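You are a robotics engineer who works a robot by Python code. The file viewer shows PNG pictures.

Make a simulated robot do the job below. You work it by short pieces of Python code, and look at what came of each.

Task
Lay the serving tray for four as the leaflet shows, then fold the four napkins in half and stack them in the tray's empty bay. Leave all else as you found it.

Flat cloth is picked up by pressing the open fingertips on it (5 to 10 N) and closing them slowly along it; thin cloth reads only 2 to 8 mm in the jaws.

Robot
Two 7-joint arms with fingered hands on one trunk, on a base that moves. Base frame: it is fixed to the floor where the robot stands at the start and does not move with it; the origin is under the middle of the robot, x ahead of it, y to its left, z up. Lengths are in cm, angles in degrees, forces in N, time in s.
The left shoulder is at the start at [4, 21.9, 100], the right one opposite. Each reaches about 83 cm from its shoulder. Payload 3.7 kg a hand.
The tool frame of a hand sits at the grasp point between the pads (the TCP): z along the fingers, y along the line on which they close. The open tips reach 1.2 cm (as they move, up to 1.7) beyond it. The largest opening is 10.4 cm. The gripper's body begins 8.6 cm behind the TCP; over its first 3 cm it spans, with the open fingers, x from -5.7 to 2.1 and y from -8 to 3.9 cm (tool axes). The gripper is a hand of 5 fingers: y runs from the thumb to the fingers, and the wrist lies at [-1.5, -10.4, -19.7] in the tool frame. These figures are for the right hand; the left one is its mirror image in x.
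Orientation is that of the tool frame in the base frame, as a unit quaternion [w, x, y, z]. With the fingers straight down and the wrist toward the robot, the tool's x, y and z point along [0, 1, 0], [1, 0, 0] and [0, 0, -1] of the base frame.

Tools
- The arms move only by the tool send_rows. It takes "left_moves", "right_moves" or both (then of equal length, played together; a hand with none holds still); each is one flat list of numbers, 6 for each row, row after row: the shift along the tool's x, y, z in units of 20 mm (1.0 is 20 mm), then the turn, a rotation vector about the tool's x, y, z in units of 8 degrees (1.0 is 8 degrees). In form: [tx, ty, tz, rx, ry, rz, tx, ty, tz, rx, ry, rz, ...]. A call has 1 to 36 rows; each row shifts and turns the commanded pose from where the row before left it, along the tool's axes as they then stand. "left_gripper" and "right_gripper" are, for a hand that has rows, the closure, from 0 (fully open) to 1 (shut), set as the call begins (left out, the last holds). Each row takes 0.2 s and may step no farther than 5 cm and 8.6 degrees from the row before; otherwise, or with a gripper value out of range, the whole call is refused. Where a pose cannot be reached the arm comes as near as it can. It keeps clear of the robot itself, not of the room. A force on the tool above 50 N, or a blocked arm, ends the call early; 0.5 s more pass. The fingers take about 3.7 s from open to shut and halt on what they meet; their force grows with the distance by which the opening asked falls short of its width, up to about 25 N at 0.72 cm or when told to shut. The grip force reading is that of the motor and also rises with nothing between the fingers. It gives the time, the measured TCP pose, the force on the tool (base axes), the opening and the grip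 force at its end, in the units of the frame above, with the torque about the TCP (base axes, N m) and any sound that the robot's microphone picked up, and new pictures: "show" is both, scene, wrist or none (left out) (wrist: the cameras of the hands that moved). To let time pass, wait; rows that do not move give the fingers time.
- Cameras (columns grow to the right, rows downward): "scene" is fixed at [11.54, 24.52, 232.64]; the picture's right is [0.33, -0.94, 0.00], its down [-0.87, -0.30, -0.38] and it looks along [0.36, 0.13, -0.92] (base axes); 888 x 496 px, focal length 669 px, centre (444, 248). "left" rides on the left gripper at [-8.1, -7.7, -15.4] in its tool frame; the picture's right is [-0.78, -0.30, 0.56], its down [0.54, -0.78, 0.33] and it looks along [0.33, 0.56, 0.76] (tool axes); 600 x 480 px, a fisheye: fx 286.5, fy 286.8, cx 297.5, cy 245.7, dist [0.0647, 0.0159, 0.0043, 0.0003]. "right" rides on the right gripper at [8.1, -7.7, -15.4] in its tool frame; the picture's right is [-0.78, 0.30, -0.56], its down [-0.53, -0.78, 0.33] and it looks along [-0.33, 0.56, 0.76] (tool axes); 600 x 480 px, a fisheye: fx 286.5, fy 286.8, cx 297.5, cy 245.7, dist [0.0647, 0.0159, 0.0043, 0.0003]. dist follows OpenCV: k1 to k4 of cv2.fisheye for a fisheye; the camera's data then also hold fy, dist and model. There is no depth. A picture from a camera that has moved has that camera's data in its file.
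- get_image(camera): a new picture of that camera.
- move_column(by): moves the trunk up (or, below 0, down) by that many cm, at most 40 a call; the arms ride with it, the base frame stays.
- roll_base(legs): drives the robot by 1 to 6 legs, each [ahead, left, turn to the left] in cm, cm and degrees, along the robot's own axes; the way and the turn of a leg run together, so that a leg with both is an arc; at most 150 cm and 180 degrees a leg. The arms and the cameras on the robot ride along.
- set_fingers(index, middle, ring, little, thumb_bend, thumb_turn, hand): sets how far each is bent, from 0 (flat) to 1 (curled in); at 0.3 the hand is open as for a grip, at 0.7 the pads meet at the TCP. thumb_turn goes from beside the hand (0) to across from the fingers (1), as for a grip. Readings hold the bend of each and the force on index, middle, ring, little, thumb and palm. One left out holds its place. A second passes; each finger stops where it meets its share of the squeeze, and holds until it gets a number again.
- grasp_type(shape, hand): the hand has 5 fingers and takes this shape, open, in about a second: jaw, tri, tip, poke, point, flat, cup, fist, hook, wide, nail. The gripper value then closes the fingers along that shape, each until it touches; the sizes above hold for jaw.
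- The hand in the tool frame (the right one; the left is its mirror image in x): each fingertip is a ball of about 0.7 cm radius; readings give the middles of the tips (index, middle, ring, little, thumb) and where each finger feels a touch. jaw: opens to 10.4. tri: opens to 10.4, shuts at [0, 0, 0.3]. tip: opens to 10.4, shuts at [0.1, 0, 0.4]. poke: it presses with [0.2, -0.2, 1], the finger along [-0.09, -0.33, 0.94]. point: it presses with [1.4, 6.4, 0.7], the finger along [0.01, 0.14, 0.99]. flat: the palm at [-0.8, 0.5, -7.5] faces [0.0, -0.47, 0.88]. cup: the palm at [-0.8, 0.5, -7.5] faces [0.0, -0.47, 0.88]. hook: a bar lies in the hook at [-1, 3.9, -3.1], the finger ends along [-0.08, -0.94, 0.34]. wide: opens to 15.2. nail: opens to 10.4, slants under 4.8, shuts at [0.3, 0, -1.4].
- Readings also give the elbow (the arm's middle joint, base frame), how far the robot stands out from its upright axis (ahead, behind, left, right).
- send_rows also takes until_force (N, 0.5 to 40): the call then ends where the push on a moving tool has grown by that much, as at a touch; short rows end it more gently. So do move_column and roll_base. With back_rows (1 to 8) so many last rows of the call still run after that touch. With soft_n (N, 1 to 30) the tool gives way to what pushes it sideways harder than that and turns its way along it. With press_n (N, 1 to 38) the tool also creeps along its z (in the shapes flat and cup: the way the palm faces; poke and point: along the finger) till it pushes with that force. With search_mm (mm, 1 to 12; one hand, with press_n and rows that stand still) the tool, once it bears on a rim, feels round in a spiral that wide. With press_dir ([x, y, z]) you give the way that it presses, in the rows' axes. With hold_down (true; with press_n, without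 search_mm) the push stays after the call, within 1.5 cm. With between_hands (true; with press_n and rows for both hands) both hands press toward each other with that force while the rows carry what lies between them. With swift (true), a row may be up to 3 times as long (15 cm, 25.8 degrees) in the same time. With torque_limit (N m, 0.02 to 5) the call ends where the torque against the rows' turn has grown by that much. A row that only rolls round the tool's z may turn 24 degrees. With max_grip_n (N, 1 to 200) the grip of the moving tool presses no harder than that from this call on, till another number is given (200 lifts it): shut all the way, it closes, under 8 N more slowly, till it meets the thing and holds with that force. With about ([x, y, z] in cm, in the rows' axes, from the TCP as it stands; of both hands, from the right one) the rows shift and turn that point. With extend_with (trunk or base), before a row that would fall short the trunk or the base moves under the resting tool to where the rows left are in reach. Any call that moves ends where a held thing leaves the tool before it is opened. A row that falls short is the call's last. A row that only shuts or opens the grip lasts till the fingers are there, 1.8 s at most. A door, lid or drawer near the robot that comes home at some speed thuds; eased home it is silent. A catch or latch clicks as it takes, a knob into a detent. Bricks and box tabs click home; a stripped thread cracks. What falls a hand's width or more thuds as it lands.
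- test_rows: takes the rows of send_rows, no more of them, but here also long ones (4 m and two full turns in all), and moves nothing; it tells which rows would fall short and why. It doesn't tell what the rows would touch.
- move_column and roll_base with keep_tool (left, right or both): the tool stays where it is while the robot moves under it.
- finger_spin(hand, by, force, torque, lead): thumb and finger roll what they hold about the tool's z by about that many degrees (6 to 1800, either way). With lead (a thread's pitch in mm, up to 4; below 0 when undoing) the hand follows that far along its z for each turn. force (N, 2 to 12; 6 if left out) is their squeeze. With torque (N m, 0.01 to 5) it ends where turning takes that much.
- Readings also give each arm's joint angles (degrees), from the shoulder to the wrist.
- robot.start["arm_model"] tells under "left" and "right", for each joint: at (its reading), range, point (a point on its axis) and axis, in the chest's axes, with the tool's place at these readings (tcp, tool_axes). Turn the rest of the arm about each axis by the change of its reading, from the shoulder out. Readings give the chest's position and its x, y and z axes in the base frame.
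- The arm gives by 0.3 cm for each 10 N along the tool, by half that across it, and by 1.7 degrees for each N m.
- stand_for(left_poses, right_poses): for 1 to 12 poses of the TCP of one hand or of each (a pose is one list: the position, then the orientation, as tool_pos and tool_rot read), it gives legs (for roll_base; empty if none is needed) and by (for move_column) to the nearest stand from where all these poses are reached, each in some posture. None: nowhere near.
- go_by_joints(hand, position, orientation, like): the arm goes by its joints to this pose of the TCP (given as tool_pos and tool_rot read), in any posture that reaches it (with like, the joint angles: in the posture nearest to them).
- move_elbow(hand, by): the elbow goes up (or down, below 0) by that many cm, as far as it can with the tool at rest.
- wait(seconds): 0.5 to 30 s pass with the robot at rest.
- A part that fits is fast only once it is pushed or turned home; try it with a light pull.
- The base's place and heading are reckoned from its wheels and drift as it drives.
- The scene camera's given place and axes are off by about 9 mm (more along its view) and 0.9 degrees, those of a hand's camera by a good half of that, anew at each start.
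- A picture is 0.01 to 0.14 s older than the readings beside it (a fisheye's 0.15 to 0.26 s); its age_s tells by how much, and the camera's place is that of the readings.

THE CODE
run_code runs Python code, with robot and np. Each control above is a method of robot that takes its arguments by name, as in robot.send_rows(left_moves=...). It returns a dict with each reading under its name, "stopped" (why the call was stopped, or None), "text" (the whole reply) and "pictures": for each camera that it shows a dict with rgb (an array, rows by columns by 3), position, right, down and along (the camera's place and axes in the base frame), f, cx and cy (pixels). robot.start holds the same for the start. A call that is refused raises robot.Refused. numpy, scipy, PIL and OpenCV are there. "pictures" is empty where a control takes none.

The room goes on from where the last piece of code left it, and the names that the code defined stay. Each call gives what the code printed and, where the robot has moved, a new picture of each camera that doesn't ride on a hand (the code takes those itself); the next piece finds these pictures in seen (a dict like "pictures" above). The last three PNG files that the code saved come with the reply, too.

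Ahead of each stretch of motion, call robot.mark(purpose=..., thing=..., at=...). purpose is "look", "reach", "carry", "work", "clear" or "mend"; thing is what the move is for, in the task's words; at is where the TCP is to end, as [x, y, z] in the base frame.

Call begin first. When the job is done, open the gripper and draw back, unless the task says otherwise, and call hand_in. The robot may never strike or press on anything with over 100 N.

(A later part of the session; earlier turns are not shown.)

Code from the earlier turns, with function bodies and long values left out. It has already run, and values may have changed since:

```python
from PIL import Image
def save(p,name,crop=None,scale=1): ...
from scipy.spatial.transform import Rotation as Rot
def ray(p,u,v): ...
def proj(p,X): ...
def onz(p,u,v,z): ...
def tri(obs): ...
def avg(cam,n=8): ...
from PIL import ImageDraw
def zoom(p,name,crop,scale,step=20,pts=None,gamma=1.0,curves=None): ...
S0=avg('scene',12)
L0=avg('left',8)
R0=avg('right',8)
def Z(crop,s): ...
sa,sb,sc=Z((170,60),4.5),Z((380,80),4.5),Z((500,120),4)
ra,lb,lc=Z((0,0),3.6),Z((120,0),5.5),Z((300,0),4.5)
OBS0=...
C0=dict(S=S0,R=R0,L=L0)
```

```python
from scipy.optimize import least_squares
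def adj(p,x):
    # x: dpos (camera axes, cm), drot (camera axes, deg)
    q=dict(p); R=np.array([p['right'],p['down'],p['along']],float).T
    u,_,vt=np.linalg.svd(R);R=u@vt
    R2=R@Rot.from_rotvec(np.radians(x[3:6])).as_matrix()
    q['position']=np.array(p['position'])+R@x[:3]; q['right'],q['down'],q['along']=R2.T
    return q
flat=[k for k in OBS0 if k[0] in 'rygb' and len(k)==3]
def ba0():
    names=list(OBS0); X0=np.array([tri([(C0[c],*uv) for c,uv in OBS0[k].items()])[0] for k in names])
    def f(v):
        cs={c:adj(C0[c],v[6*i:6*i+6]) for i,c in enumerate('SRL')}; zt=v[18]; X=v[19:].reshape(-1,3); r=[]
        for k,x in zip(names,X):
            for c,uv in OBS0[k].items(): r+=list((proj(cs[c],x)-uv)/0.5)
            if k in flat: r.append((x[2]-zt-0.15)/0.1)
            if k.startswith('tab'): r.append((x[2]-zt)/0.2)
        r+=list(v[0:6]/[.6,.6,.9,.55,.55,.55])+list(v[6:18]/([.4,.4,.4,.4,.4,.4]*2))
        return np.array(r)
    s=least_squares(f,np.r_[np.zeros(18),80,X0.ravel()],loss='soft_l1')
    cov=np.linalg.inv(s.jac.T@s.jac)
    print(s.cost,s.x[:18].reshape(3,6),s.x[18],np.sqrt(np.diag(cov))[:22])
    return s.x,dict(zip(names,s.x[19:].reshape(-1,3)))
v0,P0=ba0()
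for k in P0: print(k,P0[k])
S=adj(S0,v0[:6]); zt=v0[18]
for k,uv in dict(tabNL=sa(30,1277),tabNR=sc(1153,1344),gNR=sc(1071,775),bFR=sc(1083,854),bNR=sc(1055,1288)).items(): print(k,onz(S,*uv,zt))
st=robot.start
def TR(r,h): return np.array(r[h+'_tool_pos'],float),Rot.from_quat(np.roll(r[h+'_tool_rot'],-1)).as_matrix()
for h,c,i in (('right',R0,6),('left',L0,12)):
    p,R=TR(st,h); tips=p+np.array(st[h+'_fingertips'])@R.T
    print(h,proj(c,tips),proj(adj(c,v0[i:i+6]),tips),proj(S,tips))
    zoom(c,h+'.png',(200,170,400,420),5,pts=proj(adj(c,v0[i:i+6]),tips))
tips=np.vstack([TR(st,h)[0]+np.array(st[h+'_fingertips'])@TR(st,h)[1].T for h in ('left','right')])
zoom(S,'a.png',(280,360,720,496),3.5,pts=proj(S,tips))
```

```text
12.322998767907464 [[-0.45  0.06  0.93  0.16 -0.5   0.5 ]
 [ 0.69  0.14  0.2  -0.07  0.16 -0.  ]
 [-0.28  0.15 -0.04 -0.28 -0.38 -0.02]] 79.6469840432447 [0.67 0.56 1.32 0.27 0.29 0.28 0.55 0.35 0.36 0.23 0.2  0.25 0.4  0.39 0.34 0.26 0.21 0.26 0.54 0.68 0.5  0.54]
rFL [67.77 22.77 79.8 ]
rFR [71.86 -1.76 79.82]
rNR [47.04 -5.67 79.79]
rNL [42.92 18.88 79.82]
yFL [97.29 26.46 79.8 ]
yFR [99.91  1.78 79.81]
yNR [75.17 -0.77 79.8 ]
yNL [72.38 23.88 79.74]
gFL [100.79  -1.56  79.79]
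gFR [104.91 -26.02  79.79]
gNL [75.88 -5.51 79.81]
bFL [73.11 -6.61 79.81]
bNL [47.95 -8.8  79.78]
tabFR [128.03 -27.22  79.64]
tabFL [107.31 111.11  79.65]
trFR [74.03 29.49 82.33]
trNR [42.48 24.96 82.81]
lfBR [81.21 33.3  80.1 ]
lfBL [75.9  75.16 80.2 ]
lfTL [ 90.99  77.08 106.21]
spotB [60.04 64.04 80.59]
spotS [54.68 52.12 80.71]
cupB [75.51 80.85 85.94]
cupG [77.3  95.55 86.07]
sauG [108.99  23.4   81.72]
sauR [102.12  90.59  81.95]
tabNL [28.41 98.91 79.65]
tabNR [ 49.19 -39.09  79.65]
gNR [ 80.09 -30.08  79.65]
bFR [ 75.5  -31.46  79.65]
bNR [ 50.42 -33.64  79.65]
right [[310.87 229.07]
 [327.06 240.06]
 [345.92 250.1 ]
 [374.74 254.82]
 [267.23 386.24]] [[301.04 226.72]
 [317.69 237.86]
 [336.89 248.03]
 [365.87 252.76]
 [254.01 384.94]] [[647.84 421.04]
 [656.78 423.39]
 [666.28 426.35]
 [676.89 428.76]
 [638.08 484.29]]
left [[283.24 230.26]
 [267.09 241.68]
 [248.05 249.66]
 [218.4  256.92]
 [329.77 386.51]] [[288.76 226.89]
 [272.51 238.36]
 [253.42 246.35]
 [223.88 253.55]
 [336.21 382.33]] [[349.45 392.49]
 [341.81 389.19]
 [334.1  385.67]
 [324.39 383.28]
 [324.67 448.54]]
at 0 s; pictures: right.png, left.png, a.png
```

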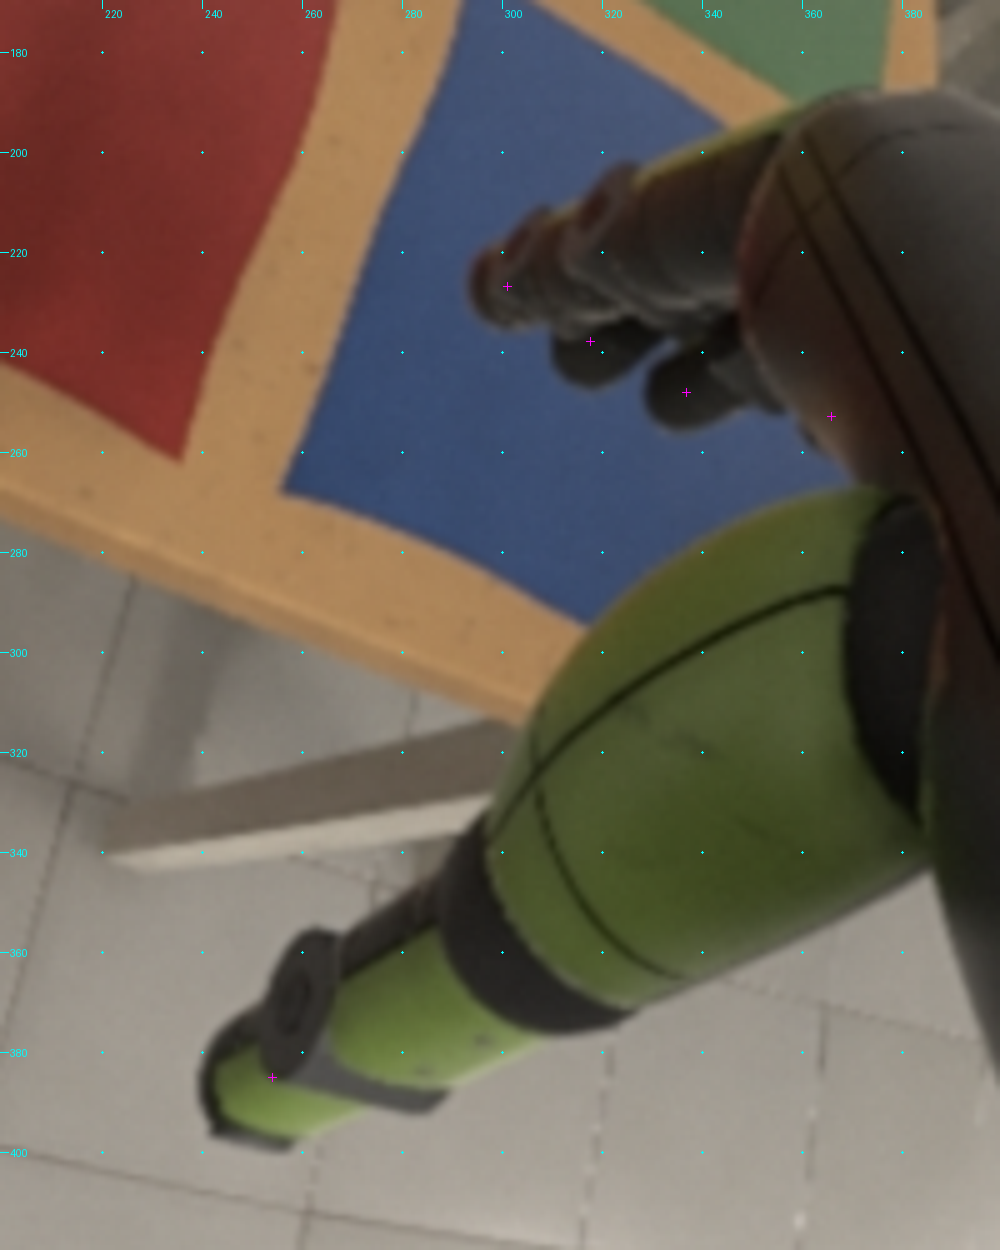

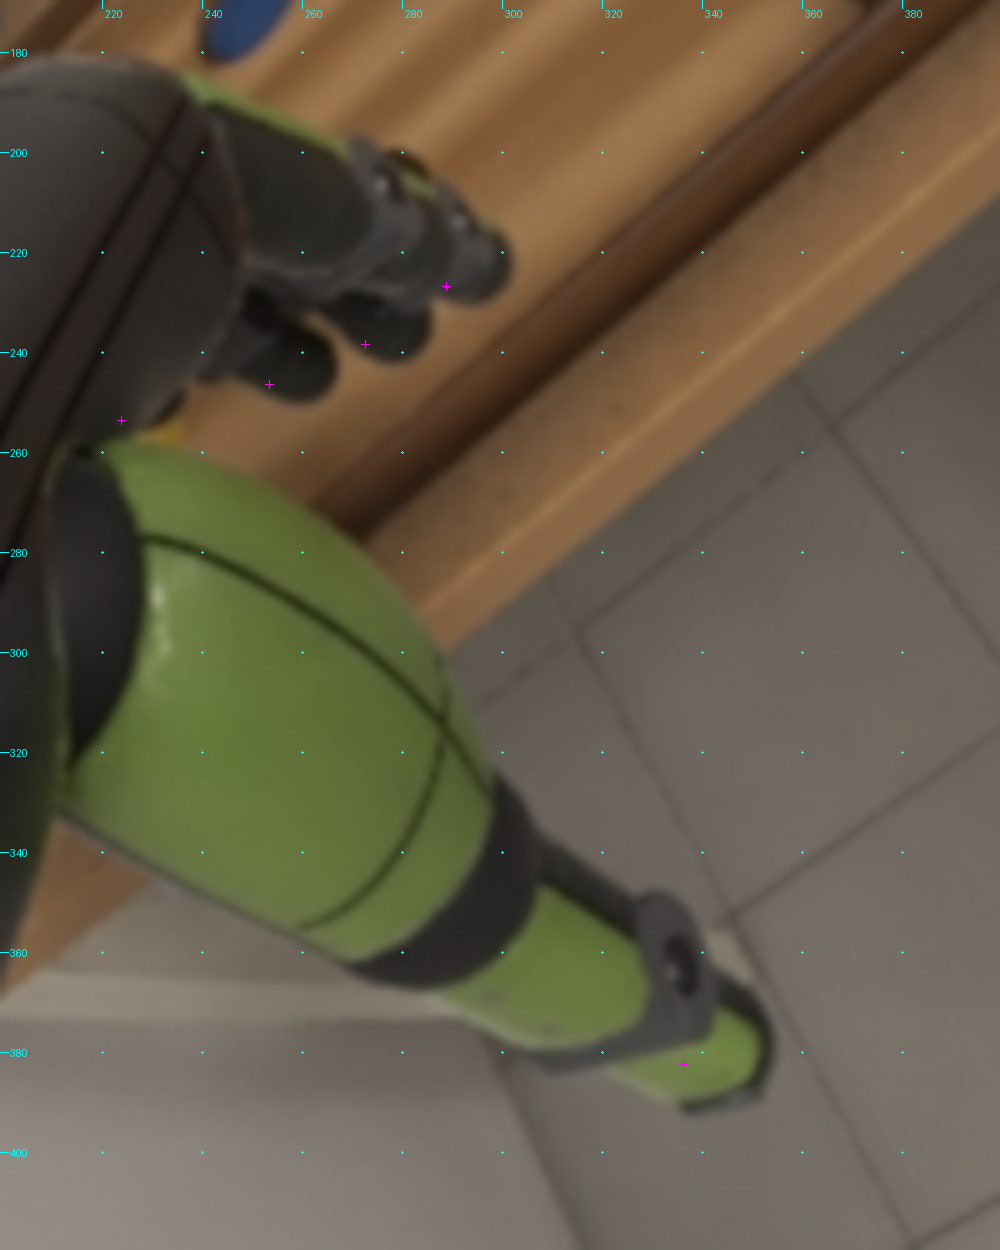

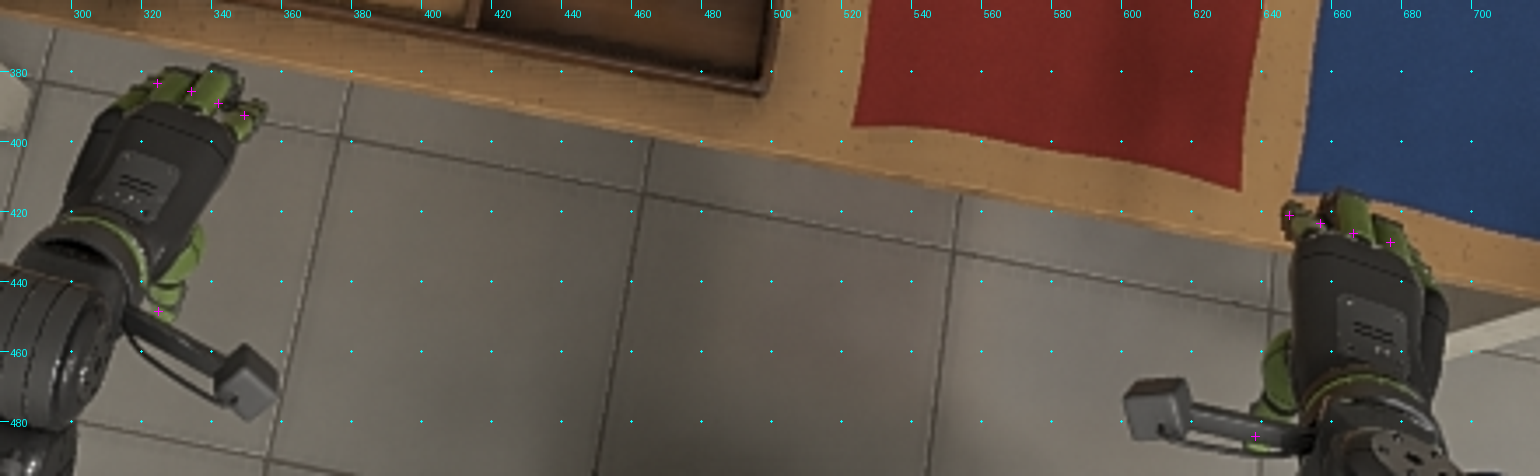

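```python
TIPS={'R':[(0,(301,227.5)),(1,(317.6,239)),(2,(336,248))],'L':[(0,(294,222.7)),(1,(278.5,234.5)),(2,(259.5,242.7))]}
def ba0():
    names=list(OBS0); X0=np.array([P0[k] for k in names])
    def f(v):
        cs={c:adj(C0[c],v[6*i:6*i+6]) for i,c in enumerate('SRL')}; zt=v[18]; X=v[19:].reshape(-1,3); r=[]
        for k,x in zip(names,X):
            for c,uv in OBS0[k].items(): r+=list((proj(cs[c],x)-uv)/0.5)
            if k in flat: r.append((x[2]-zt-0.15)/0.1)
            if k.startswith('tab'): r.append((x[2]-zt)/0.2)
        for c,h in (('R','right'),('L','left')):
            p,R=TR(st,h); tips=p+np.array(st[h+'_fingertips'])@R.T
            for i,uv in TIPS[c]: r+=list((proj(cs[c],tips[i])-uv)/2.5)
        r+=list(v[0:6]/[.6,.6,.9,.55,.55,.55])+list(v[6:18]/([.4,.4,.4,.4,.4,.4]*2))
        return np.array(r)
    s=least_squares(f,np.r_[v0[:19],X0.ravel()],loss='soft_l1')
    cov=np.linalg.inv(s.jac.T@s.jac)
    print(s.cost,s.x[:18].reshape(3,6),s.x[18],np.sqrt(np.diag(cov))[:22])
    return s.x,dict(zip(names,s.x[19:].reshape(-1,3)))
v0,P0=ba0()
S=adj(S0,v0[:6]); zt=v0[18]; Rc=adj(R0,v0[6:12]); Lc=adj(L0,v0[12:18])
NL=onz(S,*sa(30,1277),zt);NR=onz(S,*sc(1153,1344),zt)
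print(NL,NR,P0['tabFL'],P0['tabFR'])
bl=(NL-NR+P0['tabFL']-P0['tabFR']);bl[2]=0;bl/=np.linalg.norm(bl); ad=np.array([bl[1],-bl[0],0]); TH=np.degrees(np.arctan2(ad[1],ad[0]));print(TH)
O=(NL+NR)/2;O[2]=0
def TF(X): X=np.array(X)-O; return np.array([X@ad,X@bl,X[2]])
def BF(a,b,z): return O+a*ad+b*bl+np.array([0,0,z])
for k in P0: print(k,P0[k],TF(P0[k]))
for k,uv,h in (('sauB',sa(246,1138),2),('sauY',sa(353,849),2),('lid',sa(417,641),.8),('bowl',sb(264,108),6),('cupY',(525,133),6.3),('spR',sa(659,897),1),('spY',sa(590,1142),1),('spG',sa(813,1181),1),('trNL',sa(403,1275),3),('trFL',sa(567,722),3)):
    X=onz(S,*uv,zt+h);print(k,X,TF(X))
for uv in ((235,103),(180,496),(205,400)): X=onz(S,*uv,0);print('wall',X,TF(X))
print('robot',TF([0,0,0]))
for uv in ((120,715/2),(170,450),(20,385),(140,385),(75,355)):
    print('base',[onz(Rc,*uv,z) for z in (10,25,35)])
for uv in ((548,310),(560,250),(560,380)):
    print('baseL',[onz(Lc,*uv,z) for z in (10,25,35)])
print('leg',TF(onz(Rc,223,341,0)),TF(onz(Lc,590,162,0)))
```

```text
13.419610086835895 [[-0.54 -0.04  0.02  0.23 -0.58  0.52]
 [ 0.7   0.1   0.04 -0.02  0.12  0.02]
 [-0.7   0.43 -0.13 -0.3  -0.36  0.03]] 79.55930185081506 [0.71 0.55 0.59 0.23 0.26 0.21 0.14 0.12 0.31 0.2  0.19 0.18 0.15 0.14 0.31 0.24 0.19 0.17 0.4  0.42 0.17 0.4 ]
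[28.36 99.7  79.56] [ 49.27 -39.19  79.56] [107.88 112.05  79.56] [128.63 -27.25  79.55]
8.51534929887752
rFL [67.99 23.03 79.72] [ 27.79 -11.46  79.72]
rFR [72.09 -1.66 79.73] [ 28.19 -36.49  79.73]
rNR [47.11 -5.6  79.7 ] [  2.89 -36.69  79.7 ]
rNL [42.97 19.1  79.73] [  2.46 -11.64  79.73]
yFL [97.71 26.75 79.71] [ 57.73 -12.19  79.71]
yFR [100.33   1.91  79.73] [ 56.64 -37.14  79.73]
yNR [75.43 -0.66 79.71] [ 31.63 -36.    79.71]
yNL [72.63 24.15 79.65] [ 32.54 -11.04  79.65]
gFL [101.21  -1.44  79.7 ] [ 57.02 -40.59  79.7 ]
gFR [105.35 -26.06  79.7 ] [ 57.47 -65.54  79.7 ]
gNL [76.14 -5.43 79.72] [ 31.63 -40.82  79.72]
bFL [73.35 -6.54 79.72] [ 28.71 -41.5   79.72]
bNL [48.03 -8.74 79.7 ] [  3.34 -39.93  79.7 ]
tabFR [128.63 -27.25  79.55] [ 80.31 -70.18  79.55]
tabFL [107.88 112.05  79.56] [80.42 70.66 79.56]
trFR [74.29 29.79 82.27] [35.01 -5.71 82.27]
trNR [42.53 25.23 82.74] [ 2.93 -5.52 82.74]
lfBR [81.51 33.64 80.03] [42.73 -2.98 80.03]
lfBL [76.18 75.79 80.14] [43.7  39.5  80.14]
lfTL [ 91.37  77.69 106.33] [ 59.    39.13 106.33]
spotB [60.19 64.59 80.55] [26.23 30.79 80.55]
spotS [54.8  52.59 80.67] [19.12 19.72 80.67]
cupB [75.78 81.51 85.93] [44.15 45.22 85.93]
cupG [77.59 96.32 86.07] [48.14 59.6  86.07]
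sauG [109.48  23.67  81.67] [ 68.91 -16.97  81.67]
sauR [102.62  91.35  81.88] [72.15 50.97 81.88]
sauB [38.52 91.47 81.56] [ 8.77 60.58 81.56]
sauY [55.31 93.27 81.56] [25.64 59.88 81.56]
lid [68.46 95.92 80.36] [39.05 60.55 80.36]
bowl [107.67  61.87  85.56] [72.78 21.07 85.56]
cupY [106.02  37.73  85.86] [67.57 -2.56 85.86]
spR [58.4  76.6  80.56] [26.24 42.94 80.56]
spY [44.38 74.53 80.56] [12.06 42.97 80.56]
spG [46.21 62.56 80.56] [12.1  30.85 80.56]
trNL [34.33 80.1  82.56] [ 2.94 49.96 82.56]
trFL [65.74 84.88 82.56] [34.72 50.04 82.56]
wall [136.97 163.77   0.  ] [116.85 117.51   0.  ]
wall [ -8.3  113.01   0.  ] [-34.34  88.82   0.  ]
wall [ 22.43 119.5    0.  ] [-2.98 90.68  0.  ]
robot [-42.87 -24.17   0.  ]
base [array([27.25,  1.08, 10.  ]), array([27.37,  1.35, 25.  ]), array([27.45,  1.53, 35.  ])]
base [array([  5.28, -27.63,  10.  ]), array([  8.45, -23.37,  25.  ]), array([ 10.56, -20.54,  35.  ])]
base [array([ 3.98, 25.23, 10.  ]), array([ 7.33, 22.15, 25.  ]), array([ 9.56, 20.1 , 35.  ])]
base [array([21.99, -9.07, 10.  ]), array([22.84, -7.39, 25.  ]), array([23.4 , -6.27, 35.  ])]
base [array([20.86, 14.51, 10.  ]), array([21.87, 12.92, 25.  ]), array([22.54, 11.86, 35.  ])]
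baseL [array([16.03, 20.46, 10.  ]), array([15.92, 24.18, 25.  ]), array([15.85, 26.66, 35.  ])]
baseL [array([29.75,  6.  , 10.  ]), array([27.63, 11.84, 25.  ]), array([26.22, 15.73, 35.  ])]
baseL [array([-3.89, 27.91, 10.  ]), array([-1.08, 30.54, 25.  ]), array([ 0.79, 32.29, 35.  ])]
leg [  3.12 -64.58   0.  ] [  3.5  -63.11   0.  ]
at 0 s; pictures: none, as the robot has not moved
```

```python
def Rtool(yaw=0,tilt=0,roll=0):
    # yaw: direction of tool y (thumb->fingers) in table frame; tilt>0: fingers lean forward (along +y dir)
    R0_=np.array([[0,1,0],[1,0,0],[0,0,-1]],float).T
    return Rot.from_euler('z',TH+yaw,degrees=True).as_matrix()@Rot.from_euler('y',-tilt,degrees=True).as_matrix()@Rot.from_euler('x',roll,degrees=True).as_matrix()@R0_
def Q(R): return list(map(float,np.roll(Rot.from_matrix(R).as_quat(),1)))
def pose(a,b,z,*o): return list(map(float,BF(a,b,z)))+Q(Rtool(*o))
print(Rtool(0,30))
def standinfo(r):
    if not r.get('legs'): return r['text']
    x,y,h=0.1,0.01,-0.1
    for f,l,t in r['legs']:
        c,s=np.cos(np.radians(h)),np.sin(np.radians(h)); x+=c*f-s*l;y+=s*f+c*l;h+=t
    return r['legs'],r['by'],TF([x,y,0]),h-TH
for nm,ps in dict(bowl0=pose(72.8,21,84,0,0),bowl30=pose(72.8,21,84,0,30),bowl60=pose(72.8,21,84,0,60),bowlside=pose(72.8,21,84,-90,0),sauR0=pose(72,51,81,0,0),sauR20=pose(72,51,81,0,20),sauR40=pose(72,51,81,0,40),m60=pose(60,21,84,0,0),m55=pose(55,21,84,0,0),m65=pose(65,21,84,0,0)).items():
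    r=robot.stand_for(left_poses=[ps]); print(nm,standinfo(r))
print(r)
zoom(R0,'a.png',(0,330,220,480),6,gamma=0.6)
zoom(L0,'b.png',(480,200,600,440),5,gamma=0.6)
```

```text
[[-0.15  0.86  0.49]
 [ 0.99  0.13  0.07]
 [ 0.    0.5  -0.87]]
bowl0 ([[45.0, 22.5, 0.0]], 20.0, array([ 5.1 , -8.67,  0.  ]), np.float64(-8.61534929887752))
bowl30 ([[37.5, 22.5, 0.0], [0.0, 0.0, -15.0]], 10.0, array([-2.32, -7.55,  0.  ]), np.float64(-23.61534929887752))
bowl60 ([[37.5, 22.5, 0.0], [0.0, 0.0, -15.0]], 10.0, array([-2.32, -7.55,  0.  ]), np.float64(-23.61534929887752))
bowlside legs: None
by: None
sauR0 ([[37.5, 52.5, 0.0], [0.0, 0.0, -15.0]], 20.0, array([ 2.18, 22.11,  0.  ]), np.float64(-23.61534929887752))
sauR20 ([[37.5, 52.5, 0.0], [0.0, 0.0, -15.0]], 20.0, array([ 2.18, 22.11,  0.  ]), np.float64(-23.61534929887752))
sauR40 ([[37.5, 45.0, 0.0]], 10.0, array([ 1.05, 14.7 ,  0.  ]), np.float64(-8.61534929887752))
m60 ([[37.5, 15.0, 0.0]], 10.0, array([ -3.44, -14.97,   0.  ]), np.float64(-8.61534929887752))
m55 ([[30.0, 22.5, 0.0]], 10.0, array([-9.73, -6.43,  0.  ]), np.float64(-8.61534929887752))
m65 ([[37.5, 30.0, 0.0]], 10.0, array([-1.19, -0.14,  0.  ]), np.float64(-8.61534929887752))
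{'stopped': None, 'text': 'legs: [[37.5, 30.0, 0.0]]\nby: 10.0', 'legs': [[37.5, 30.0, 0.0]], 'by': 10.0, 'pictures': {}}
at 0 s; pictures: scene, a.png, b.png
```

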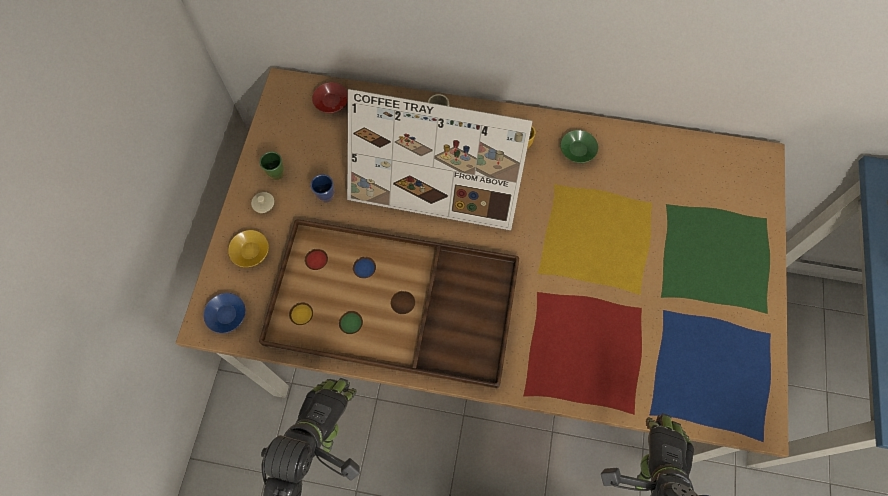

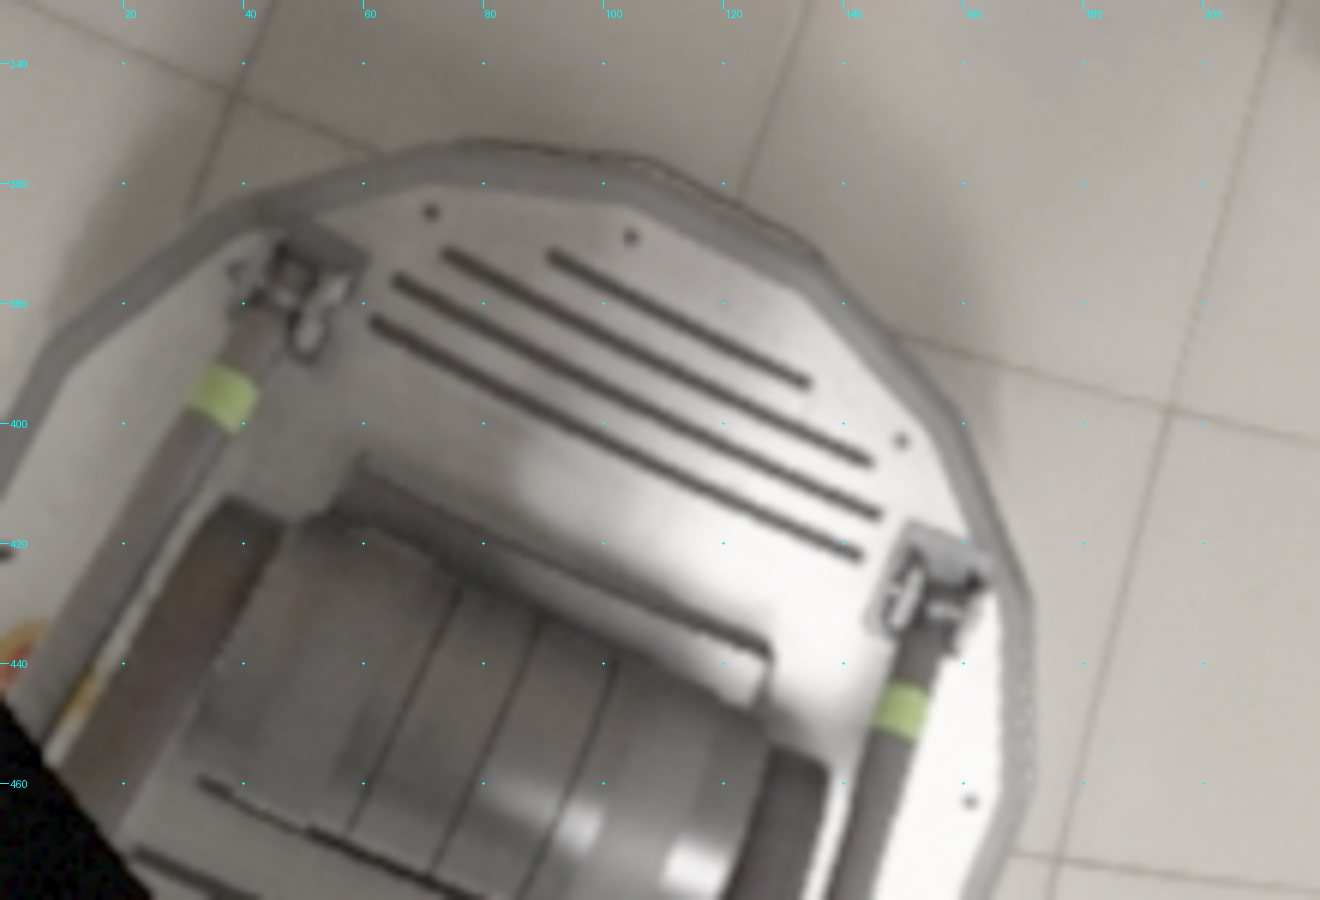

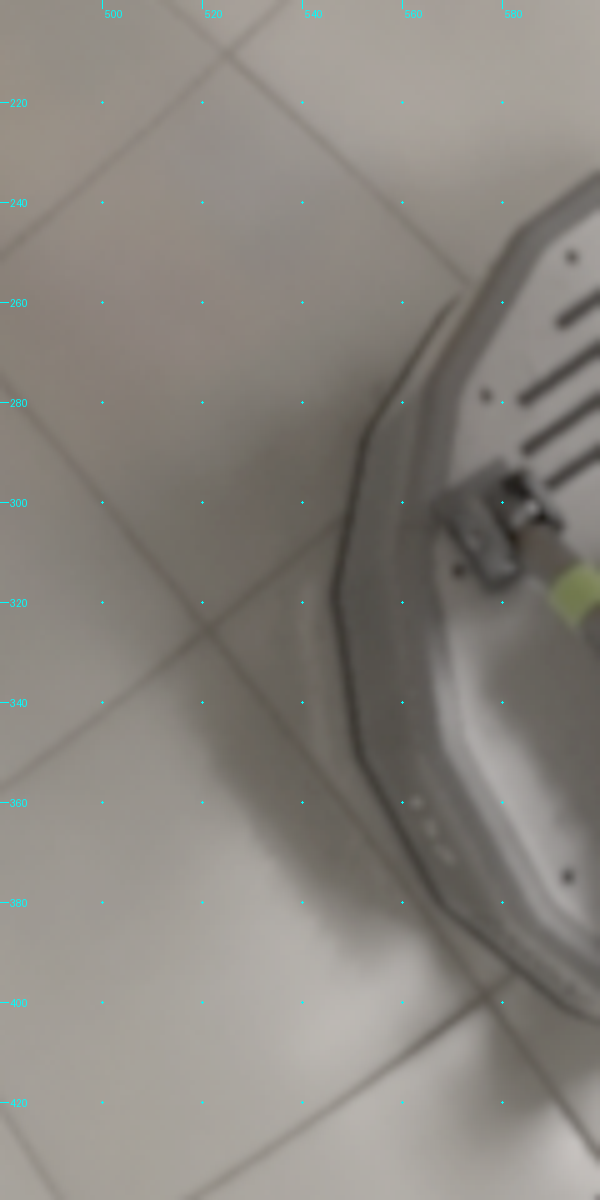

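```python
for nm,ps in dict(a75=pose(75,0,84,0,0),a78=pose(78,0,84,0,0),a80=pose(80,0,84,0,0),a85=pose(85,0,84,0,0),a90=pose(90,0,84,0,0),a100=pose(100,0,84,0,0),a110=pose(110,0,84,0,0),
   low=pose(40,0,60,0,0),low2=pose(55,0,50,0,0),low3=pose(65,0,50,0,0),back=pose(-150,-20,84,0,0),back2=pose(-150,-20,84,180,0),lf=pose(0,140,84,90,0),lf2=pose(-40,130,84,90,0),lf3=pose(-40,100,84,90,0),rt=pose(-40,-150,84,-90,0),rt2=pose(-40,-200,84,-90,0),s45=pose(72.8,21,84,-45,0),s60=pose(72.8,21,84,-60,0),s60t=pose(72.8,21,84,-60,20)).items():
    r=robot.stand_for(left_poses=[ps]); print(nm,standinfo(r))
```

```text
a75 ([[37.5, 22.5, 0.0], [0.0, 0.0, -30.0]], 20.0, array([-2.32, -7.55,  0.  ]), np.float64(-38.61534929887752))
a78 ([[37.5, 22.5, 0.0], [0.0, 0.0, -30.0]], 20.0, array([-2.32, -7.55,  0.  ]), np.float64(-38.61534929887752))
a80 ([[37.5, 22.5, 0.0], [0.0, 0.0, -30.0]], 20.0, array([-2.32, -7.55,  0.  ]), np.float64(-38.61534929887752))
a85 legs: None
by: None
a90 legs: None
by: None
a100 legs: None
by: None
a110 legs: None
by: None
low ([[22.5, 0.0, 0.0]], 0.0, array([-20.52, -27.55,   0.  ]), np.float64(-8.61534929887752))
low2 ([[22.5, 7.5, 0.0], [0.0, 0.0, -30.0]], -20.0, array([-19.4 , -20.13,   0.  ]), np.float64(-38.61534929887752))
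low3 ([[22.5, 7.5, 0.0], [0.0, 0.0, -60.0]], -20.0, array([-19.4 , -20.13,   0.  ]), np.float64(-68.61534929887752))
back ([[-75.0, -30.0, 0.0]], 0.0, array([-121.41,  -42.61,    0.  ]), np.float64(-8.61534929887752))
back2 ([[-52.5, -22.5, 0.0]], 0.0, array([-98.04, -38.56,   0.  ]), np.float64(-8.61534929887752))
lf ([[0.0, 82.5, 0.0]], 0.0, array([-30.41,  57.39,   0.  ]), np.float64(-8.61534929887752))
lf2 ([[-7.5, 75.0, 0.0]], 0.0, array([-38.95,  51.1 ,   0.  ]), np.float64(-8.61534929887752))
lf3 ([[-7.5, 45.0, 0.0]], 0.0, array([-43.44,  21.44,   0.  ]), np.float64(-8.61534929887752))
rt ([[0.0, -90.0, 0.0], [0.0, 0.0, -15.0]], 0.0, array([ -56.25, -113.16,    0.  ]), np.float64(-23.61534929887752))
rt2 ([[0.0, -112.5, 0.0], [0.0, 0.0, -90.0]], 0.0, array([ -59.62, -135.41,    0.  ]), np.float64(-98.61534929887752))
s45 ([[37.5, 45.0, 0.0], [0.0, 0.0, -15.0]], 20.0, array([ 1.05, 14.7 ,  0.  ]), np.float64(-23.61534929887752))
s60 ([[37.5, 45.0, 0.0], [0.0, 0.0, -15.0]], 20.0, array([ 1.05, 14.7 ,  0.  ]), np.float64(-23.61534929887752))
s60t ([[37.5, 52.5, 0.0], [0.0, 0.0, -15.0]], 20.0, array([ 2.18, 22.11,  0.  ]), np.float64(-23.61534929887752))
at 0 s; pictures: scene
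```

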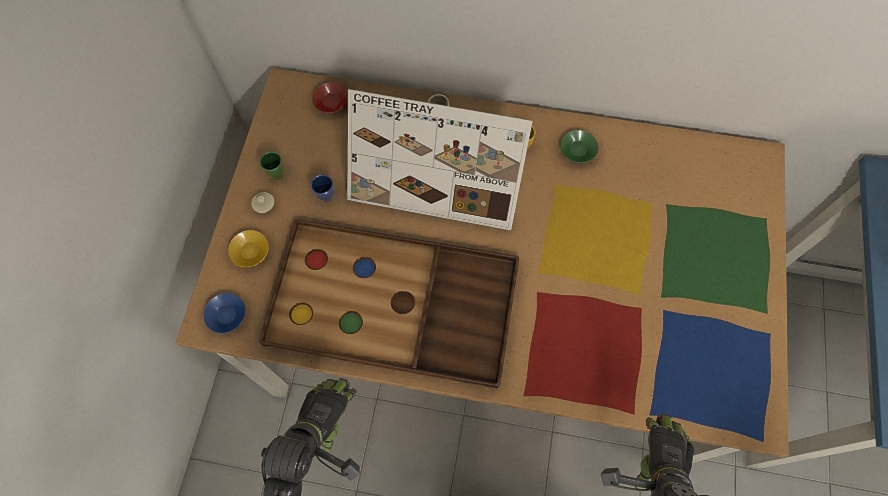

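```python
AM=st['arm_model']
def rodr(a,t):
    K=np.array([[0,-a[2],a[1]],[a[2],0,-a[0]],[-a[1],a[0],0]]);return np.eye(3)+np.sin(t)*K+(1-np.cos(t))*K@K
MOD={}
for h in AM:
    m=AM[h]; ax=np.array(m['axis']);ax/=np.linalg.norm(ax,axis=1)[:,None]
    MOD[h]=dict(at=np.array(m['at']),rg=np.array(m['range']),pt=np.array(m['point']),ax=ax,tcp=np.array(m['tcp']),R=Rot.from_matrix(np.array(m['tool_axes']).T).as_matrix())
def fk(h,q):
    m=MOD[h];R=np.eye(3);t=np.zeros(3);pts=[];axs=[]
    for i in range(7):
        pts.append(R@m['pt'][i]+t);axs.append(R@m['ax'][i])
        Ri=rodr(m['ax'][i],np.radians(q[i]-m['at'][i])); t=t+R@(m['pt'][i]-Ri@m['pt'][i]);R=R@Ri
    return R@m['tcp']+t,R@m['R'],np.array(pts),np.array(axs)
for h in MOD:
    print(h,fk(h,np.zeros(7)))
r=robot.test_rows(left_moves=[0,5,-3,0,0,0]);print(r)
r=robot.test_rows(left_moves=[0,25,-3,0,0,0]);print(r)
r=robot.test_rows(right_moves=[0,5,-3,0,0,0,0,0,0,0,0,5]);print(r)
import os;print(os.cpu_count())
```

```text
left (array([  0.48,  20.4 , -82.95]), array([[-0. ,  0.8, -0.6],
       [ 1. ,  0. ,  0. ],
       [ 0. , -0.6, -0.8]]), array([[  4.07,  14.89,   0.08],
       [  4.07,  21.74,   0.09],
       [  4.07,  21.76,  -9.43],
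       [  6.05,  21.8 , -31.63],
       [  4.05,  21.82, -40.99],
       [  4.03,  21.86, -60.91],
       [  4.03,  21.87, -66.41]]), array([[ 0., -1., -0.],
       [ 1.,  0., -0.],
       [ 0., -0.,  1.],
       [ 0., -1., -0.],
       [ 0., -0.,  1.],
       [ 0., -1., -0.],
       [ 0., -0.,  1.]]))
right (array([  0.48, -20.45, -83.03]), array([[ 0. ,  0.8, -0.6],
       [ 1. ,  0. ,  0. ],
       [ 0. , -0.6, -0.8]]), array([[  4.07, -15.24,   0.03],
       [  4.07, -22.09,   0.02],
       [  4.06, -22.07,  -9.5 ],
       [  6.04, -22.03, -31.71],
       [  4.04, -22.02, -41.08],
       [  4.03, -21.99, -60.99],
       [  4.02, -21.97, -66.49]]), array([[ 0., -1., -0.],
       [-1.,  0.,  0.],
       [-0.,  0., -1.],
       [ 0., -1., -0.],
       [-0.,  0., -1.],
       [-0., -1., -0.],
       [-0.,  0., -1.]]))
{'stopped': None, 'text': 'every row is in reach\nleft fingertips at the last pose, as now bent (base frame): [[38.9, 52.8, 102.5], [39.0, 54.5, 102.4], [39.1, 56.2, 102.8], [38.8, 57.7, 104.7], [27.2, 53.3, 102.6]]', 'every row is in reach': '', 'left fingertips at the last pose, as now bent (base frame)': [[38.9, 52.8, 102.5], [39.0, 54.5, 102.4], [39.1, 56.2, 102.8], [38.8, 57.7, 104.7], [27.2, 53.3, 102.6]], 'pictures': {}}
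{'stopped': None, 'text': 'left hand would fall short: row 1 (row 1: the arm is stretched; short by 11.9 cm and 0.0 degrees; no clear posture reaches the last pose from here; it does with the base 20.0 cm ahead and 0.0 to the left; with extend_with the robot looks for a place from which the rows are in reach)\nleft fingertips at the last pose, as now bent (base frame): [[78.9, 53.2, 102.4], [79.0, 54.9, 102.3], [79.1, 56.6, 102.7], [78.8, 58.1, 104.6], [67.2, 53.7, 102.5]]', 'left hand would fall short': 'row 1 (row 1: the arm is stretched; short by 11.9 cm and 0.0 degrees; no clear posture reaches the last pose from here; it does with the base 20.0 cm ahead and 0.0 to the left; with extend_with the robot looks for a place from which the rows are in reach)', 'left fingertips at the last pose, as now bent (base frame)': [[78.9, 53.2, 102.4], [79.0, 54.9, 102.3], [79.1, 56.6, 102.7], [78.8, 58.1, 104.6], [67.2, 53.7, 102.5]], 'pictures': {}}
{'stopped': None, 'text': 'every row is in reach\nright fingertips at the last pose, as now bent (base frame): [[50.6, -7.9, 108.2], [49.5, -9.2, 108.1], [48.4, -10.5, 108.5], [47.3, -11.5, 110.4], [41.2, -0.8, 108.3]]', 'every row is in reach': '', 'right fingertips at the last pose, as now bent (base frame)': [[50.6, -7.9, 108.2], [49.5, -9.2, 108.1], [48.4, -10.5, 108.5], [47.3, -11.5, 110.4], [41.2, -0.8, 108.3]], 'pictures': {}}
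2
at 0 s; pictures: scene
```

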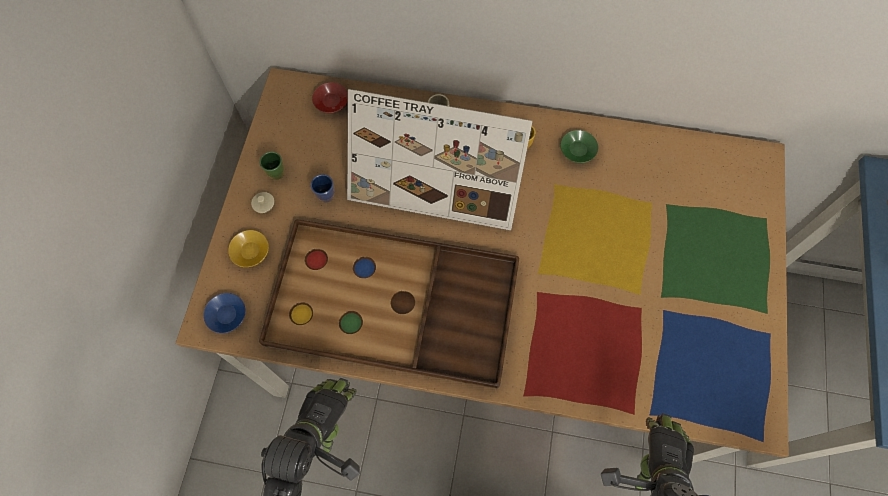

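```python
import time
t0=time.time();res=[]
for b in (-25,-10,5,20,35,50):
    for a in (66,70,74,78,82):
        r=robot.stand_for(left_poses=[pose(a,b+22,84,0,0)],right_poses=[pose(a-4,b-22,84,0,0)]); s=standinfo(r)
        if r.get('legs'): print(a,b,s[1],s[2],round(s[3],1))
        else: print(a,b,None)
    if time.time()-t0>150: break
print(time.time()-t0)
```

```text
66 -25 20.0 [  2.85 -23.5    0.  ] -8.6
70 -25 20.0 [  3.97 -16.09   0.  ] -8.6
74 -25 None
78 -25 None
82 -25 None
66 -10 20.0 [ 5.1  -8.67  0.  ] -8.6
70 -10 20.0 [ 5.1  -8.67  0.  ] -8.6
74 -10 20.0 [ 5.1  -8.67  0.  ] -8.6
78 -10 None
82 -10 None
66 5 20.0 [ 5.1  -8.67  0.  ] -8.6
70 5 20.0 [ 5.1  -8.67  0.  ] -8.6
74 5 20.0 [ 5.1  -8.67  0.  ] -8.6
78 5 None
82 5 None
66 20 10.0 [ 1.05 14.7   0.  ] -8.6
70 20 10.0 [ 1.05 14.7   0.  ] -8.6
74 20 None
78 20 None
82 20 None
66 35 20.0 [ 3.3  29.53  0.  ] -8.6
70 35 20.0 [ 3.3  29.53  0.  ] -8.6
74 35 None
78 35 None
82 35 None
66 50 20.0 [ 3.3  29.53  0.  ] -8.6
70 50 20.0 [ 3.3  29.53  0.  ] -8.6
74 50 None
78 50 None
82 50 None
4.8980677127838135
at 0 s; pictures: scene
```

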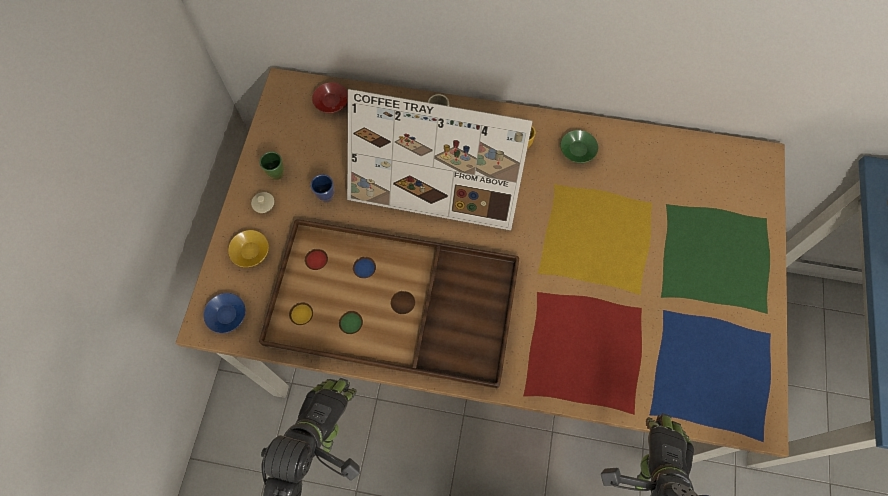

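```python
def ik(h,p,R,q0,qref=None,it=60,wn=0.0):
    q=np.array(q0,float);rg=MOD[h]['rg']
    for _ in range(it):
        t,Rq,pts,axs=fk(h,q)
        e=np.r_[p-t,20*Rot.from_matrix(R@Rq.T).as_rotvec()]
        J=np.vstack([np.cross(axs,t-pts).T,20*axs.T])
        Ji=J.T@np.linalg.inv(J@J.T+0.5*np.eye(6))
        dq=Ji@e
        if qref is not None:
            dq+=(np.eye(7)-Ji@J)@(wn*np.radians(qref-q))
        dq=np.degrees(dq); dq*=min(1,15/max(1e-9,np.abs(dq).max()))
        q=np.clip(q+dq,rg[:,0],rg[:,1])
        if np.abs(dq).max()<0.02: break
    t,Rq,pts,axs=fk(h,q)
    return q,np.linalg.norm(p-t)+20*np.linalg.norm(Rot.from_matrix(R@Rq.T).as_rotvec())
WR={'right':np.array([-1.5,-10.4,-19.7]),'left':np.array([1.5,-10.4,-19.7])}
for h in WR:
    t,Rq,pts,_=fk(h,np.zeros(7));WR[h]=Rq.T@(pts[5]-t)
def wrapd(x): return (x+180)%360-180
def aik(h,p,R,sw,branch=-1):
    # analytic IK in chest frame; sw: swivel, 0=elbow down, + = outward
    sg=1 if h=='left' else -1
    t0,R00,P,A=fk(h,np.zeros(7)); Sh=P[1]; W=p+R@WR[h]; d=np.linalg.norm(W-Sh)
    u=P[3]-Sh; v=P[5]-P[3]; lu=np.hypot(u[0],u[2]);lv=np.hypot(v[0],v[2])
    c=(d*d-lu*lu-lv*lv)/(2*lu*lv)
    if abs(c)>1: return None
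    q4=np.arccos(c)+np.arctan2(u[0],-u[2])-np.arctan2(v[0],-v[2])
    R4=rodr(np.array([0,-1.,0]),q4); w0=u+R4@v; w0[1]=0
    n0=w0/np.linalg.norm(w0); e0=u-n0*(u@n0);e0[1]=0;e0/=np.linalg.norm(e0)
    n=(W-Sh)/d; dn=np.array([-0.3,0,-1.]);dn=dn-n*(dn@n);dn/=np.linalg.norm(dn); ou=np.cross(n,dn)*sg
    e=dn*np.cos(np.radians(sw))+ou*np.sin(np.radians(sw))
    Rs=np.array([n,e,np.cross(n,e)]).T@np.array([n0,e0,np.cross(n0,e0)])
    a,b,c_=Rot.from_matrix(Rs).as_euler('YXZ',degrees=True)
    sols=[]
    for (a1,b1,c1) in ((a,b,c_),(wrapd(a+180),wrapd(180-b),wrapd(c_+180))):
        Rw=(Rs@R4).T@R@R00.T
        x,y,z=Rot.from_matrix(Rw).as_euler('ZYZ',degrees=True)
        if branch>0: x,y,z=wrapd(x+180),-y,wrapd(z+180)
        q=np.array([-a1,sg*b1,sg*c1,np.degrees(q4),sg*x,-y,sg*z])
        rg=MOD[h]['rg']; sols.append((np.min(np.minimum(q-rg[:,0],rg[:,1]-q)),q))
    return max(sols,key=lambda s:s[0])
def chest_of(a,b,hd,z):
    return BF(a,b,z),Rot.from_euler('z',TH+hd,degrees=True).as_matrix()
def scan(h,stand,tp,o,branch=-1,sws=range(0,130,20)):
    c,Rc_=chest_of(*stand); p=Rc_.T@(BF(*tp)-c);R=Rc_.T@Rtool(*o); out=[]
    for sw in sws:
        s=aik(h,p,R,sw,branch)
        out.append(None if s is None else round(s[0]))
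    return out
s=aik('left',MOD['left']['tcp'],MOD['left']['R'],90);print(s,fk('left',s[1])[0],MOD['left']['tcp'])
s=aik('right',MOD['right']['tcp'],MOD['right']['R'],120,1);print(s,fk('right',s[1])[0],MOD['right']['tcp'])
for stand in ((-18,18,0,122),(-18,18,0,110),(-14,18,0,122)):
    print(stand)
    for h,tp,o in [('left',(8.8,60.6,81.5),(0,)),('left',(25.6,60,81.5),(0,)),('left',(48,60,84),(0,)),('left',(12,43,82),(0,)),('left',(12,31,82),(0,)),('left',(26,31,82),(0,)),('left',(19,20,88),(0,)),('left',(12,43,98),(0,)),('right',(12,31,82),(0,)),('right',(12,31,82),(40,)),('right',(12,43,85),(45,)),('right',(26,43,85),(45,))]:
        print(h,tp,o,scan(h,stand,tp,o))
for stand in ((3,18,0,122),(3,14,0,120),(4,14,0,118)):
    print(stand)
    for h,tp,o in [('left',(72,51,81.5),(0,)),('left',(72,51,81.5),(10,)),('right',(69,-17,81.5),(0,)),('right',(67.6,-2.6,84),(0,)),('right',(67.6,-2.6,84),(45,))]:
        print(h,tp,o,scan(h,stand,tp,o))
print(robot.test_rows(right_moves=[0,5,0,0,0,5])['text'])
```

```text
(np.float64(4.626530711707574), array([ 51.27, 142.37, -52.01, 111.66, 136.54, -54.77, -25.12])) [23.21 52.94 -2.95] [23.17 52.98 -3.  ]
(np.float64(14.430680050269473), array([125.31,  27.7 , -78.22, 118.6 , -85.88, 100.57, -88.86])) [35.79 -4.87  2.54] [35.79 -4.85  2.53]
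(-18, 18, 0, 122)
left (8.8, 60.6, 81.5) (0,) [22, 22, 22, 16, 4, 4, 22]
left (25.6, 60, 81.5) (0,) [36, 43, 43, 43, 43, 43, -5]
left (48, 60, 84) (0,) [37, 37, 37, 37, 37, 37, 22]
left (12, 43, 82) (0,) [7, 7, 7, 7, 7, 7, 0]
left (12, 31, 82) (0,) [8, 8, 8, 8, 8, 8, 8]
left (26, 31, 82) (0,) [19, 30, 30, 30, 30, 30, 17]
left (19, 20, 88) (0,) [12, 14, 10, 11, 15, 20, 20]
left (12, 43, 98) (0,) [-12, -12, -12, -12, -12, -12, -12]
right (12, 31, 82) (0,) [5, 12, 12, 9, 12, 12, 5]
right (12, 31, 82) (40,) [10, 19, 26, 30, 29, 25, 17]
right (12, 43, 85) (45,) [-6, 1, 6, 9, 9, 6, 1]
right (26, 43, 85) (45,) [-12, -4, 2, 6, 8, 7, 3]
(-18, 18, 0, 110)
left (8.8, 60.6, 81.5) (0,) [6, 9, 9, 9, 9, 9, 9]
left (25.6, 60, 81.5) (0,) [15, 25, 32, 32, 32, 32, 32]
left (48, 60, 84) (0,) [39, 43, 49, 52, 52, 38, 13]
left (12, 43, 82) (0,) [-9, -9, -9, -9, -9, -9, -9]
left (12, 31, 82) (0,) [-8, -8, -8, -8, -8, -8, -8]
left (26, 31, 82) (0,) [11, 9, 12, 18, 18, 18, 18]
left (19, 20, 88) (0,) [-2, -10, -13, -8, 1, 13, 13]
left (12, 43, 98) (0,) [-42, -25, -10, -10, -10, -10, -10]
right (12, 31, 82) (0,) [-5, -1, -8, -8, -3, 7, 8]
right (12, 31, 82) (40,) [0, 10, 12, 16, 24, 24, 21]
right (12, 43, 85) (45,) [-16, -8, -1, 4, 6, 6, 4]
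right (26, 43, 85) (45,) [-18, -9, -1, 5, 8, 9, 7]
(-14, 18, 0, 122)
left (8.8, 60.6, 81.5) (0,) [19, 19, 19, 10, 1, 5, 19]
left (25.6, 60, 81.5) (0,) [34, 36, 36, 36, 36, 36, 0]
left (48, 60, 84) (0,) [43, 52, 56, 56, 56, 45, 18]
left (12, 43, 82) (0,) [2, 2, 2, 2, 2, 2, 0]
left (12, 31, 82) (0,) [3, 3, 3, 3, 3, 3, 3]
left (26, 31, 82) (0,) [20, 23, 23, 23, 23, 23, 15]
left (19, 20, 88) (0,) [14, 11, 7, 6, 10, 14, 14]
left (12, 43, 98) (0,) [-19, -19, -19, -19, -19, -19, -19]
right (12, 31, 82) (0,) [7, 13, 7, 5, 7, 8, 1]
right (12, 31, 82) (40,) [13, 21, 27, 29, 27, 22, 14]
right (12, 43, 85) (45,) [-4, 2, 6, 8, 7, 4, -2]
right (26, 43, 85) (45,) [-10, -2, 4, 8, 9, 8, 4]
(3, 18, 0, 122)
left (72, 51, 81.5) (0,) [30, 30, 30, 30, 30, 30, 25]
left (72, 51, 81.5) (10,) [33, 34, 34, 34, 34, 34, 25]
right (69, -17, 81.5) (0,) [36, 44, 46, 46, 46, 46, 23]
right (67.6, -2.6, 84) (0,) [23, 33, 43, 50, 54, 45, 23]
right (67.6, -2.6, 84) (45,) [29, 37, 44, 45, 45, 44, 18]
(3, 14, 0, 120)
left (72, 51, 81.5) (0,) [27, 27, 27, 27, 27, 27, 25]
left (72, 51, 81.5) (10,) [32, 32, 32, 32, 32, 32, 24]
right (69, -17, 81.5) (0,) [32, 41, 50, 54, 54, 45, 22]
right (67.6, -2.6, 84) (0,) [19, 30, 39, 47, 51, 46, 24]
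right (67.6, -2.6, 84) (45,) [26, 34, 41, 47, 50, 46, 24]
(4, 14, 0, 118)
left (72, 51, 81.5) (0,) [39, 39, 39, 39, 39, 39, 22]
left (72, 51, 81.5) (10,) [37, 43, 43, 43, 43, 43, 22]
right (69, -17, 81.5) (0,) [32, 42, 52, 59, 61, 44, 20]
right (67.6, -2.6, 84) (0,) [19, 31, 41, 49, 53, 46, 23]
right (67.6, -2.6, 84) (45,) [26, 35, 43, 50, 54, 45, 23]
every row is in reach
right fingertips at the last pose, as now bent (base frame): [[50.5, -7.9, 102.2], [49.5, -9.3, 102.1], [48.4, -10.6, 102.5], [47.3, -11.6, 104.4], [41.2, -0.8, 102.3]]
at 0 s; pictures: scene
```

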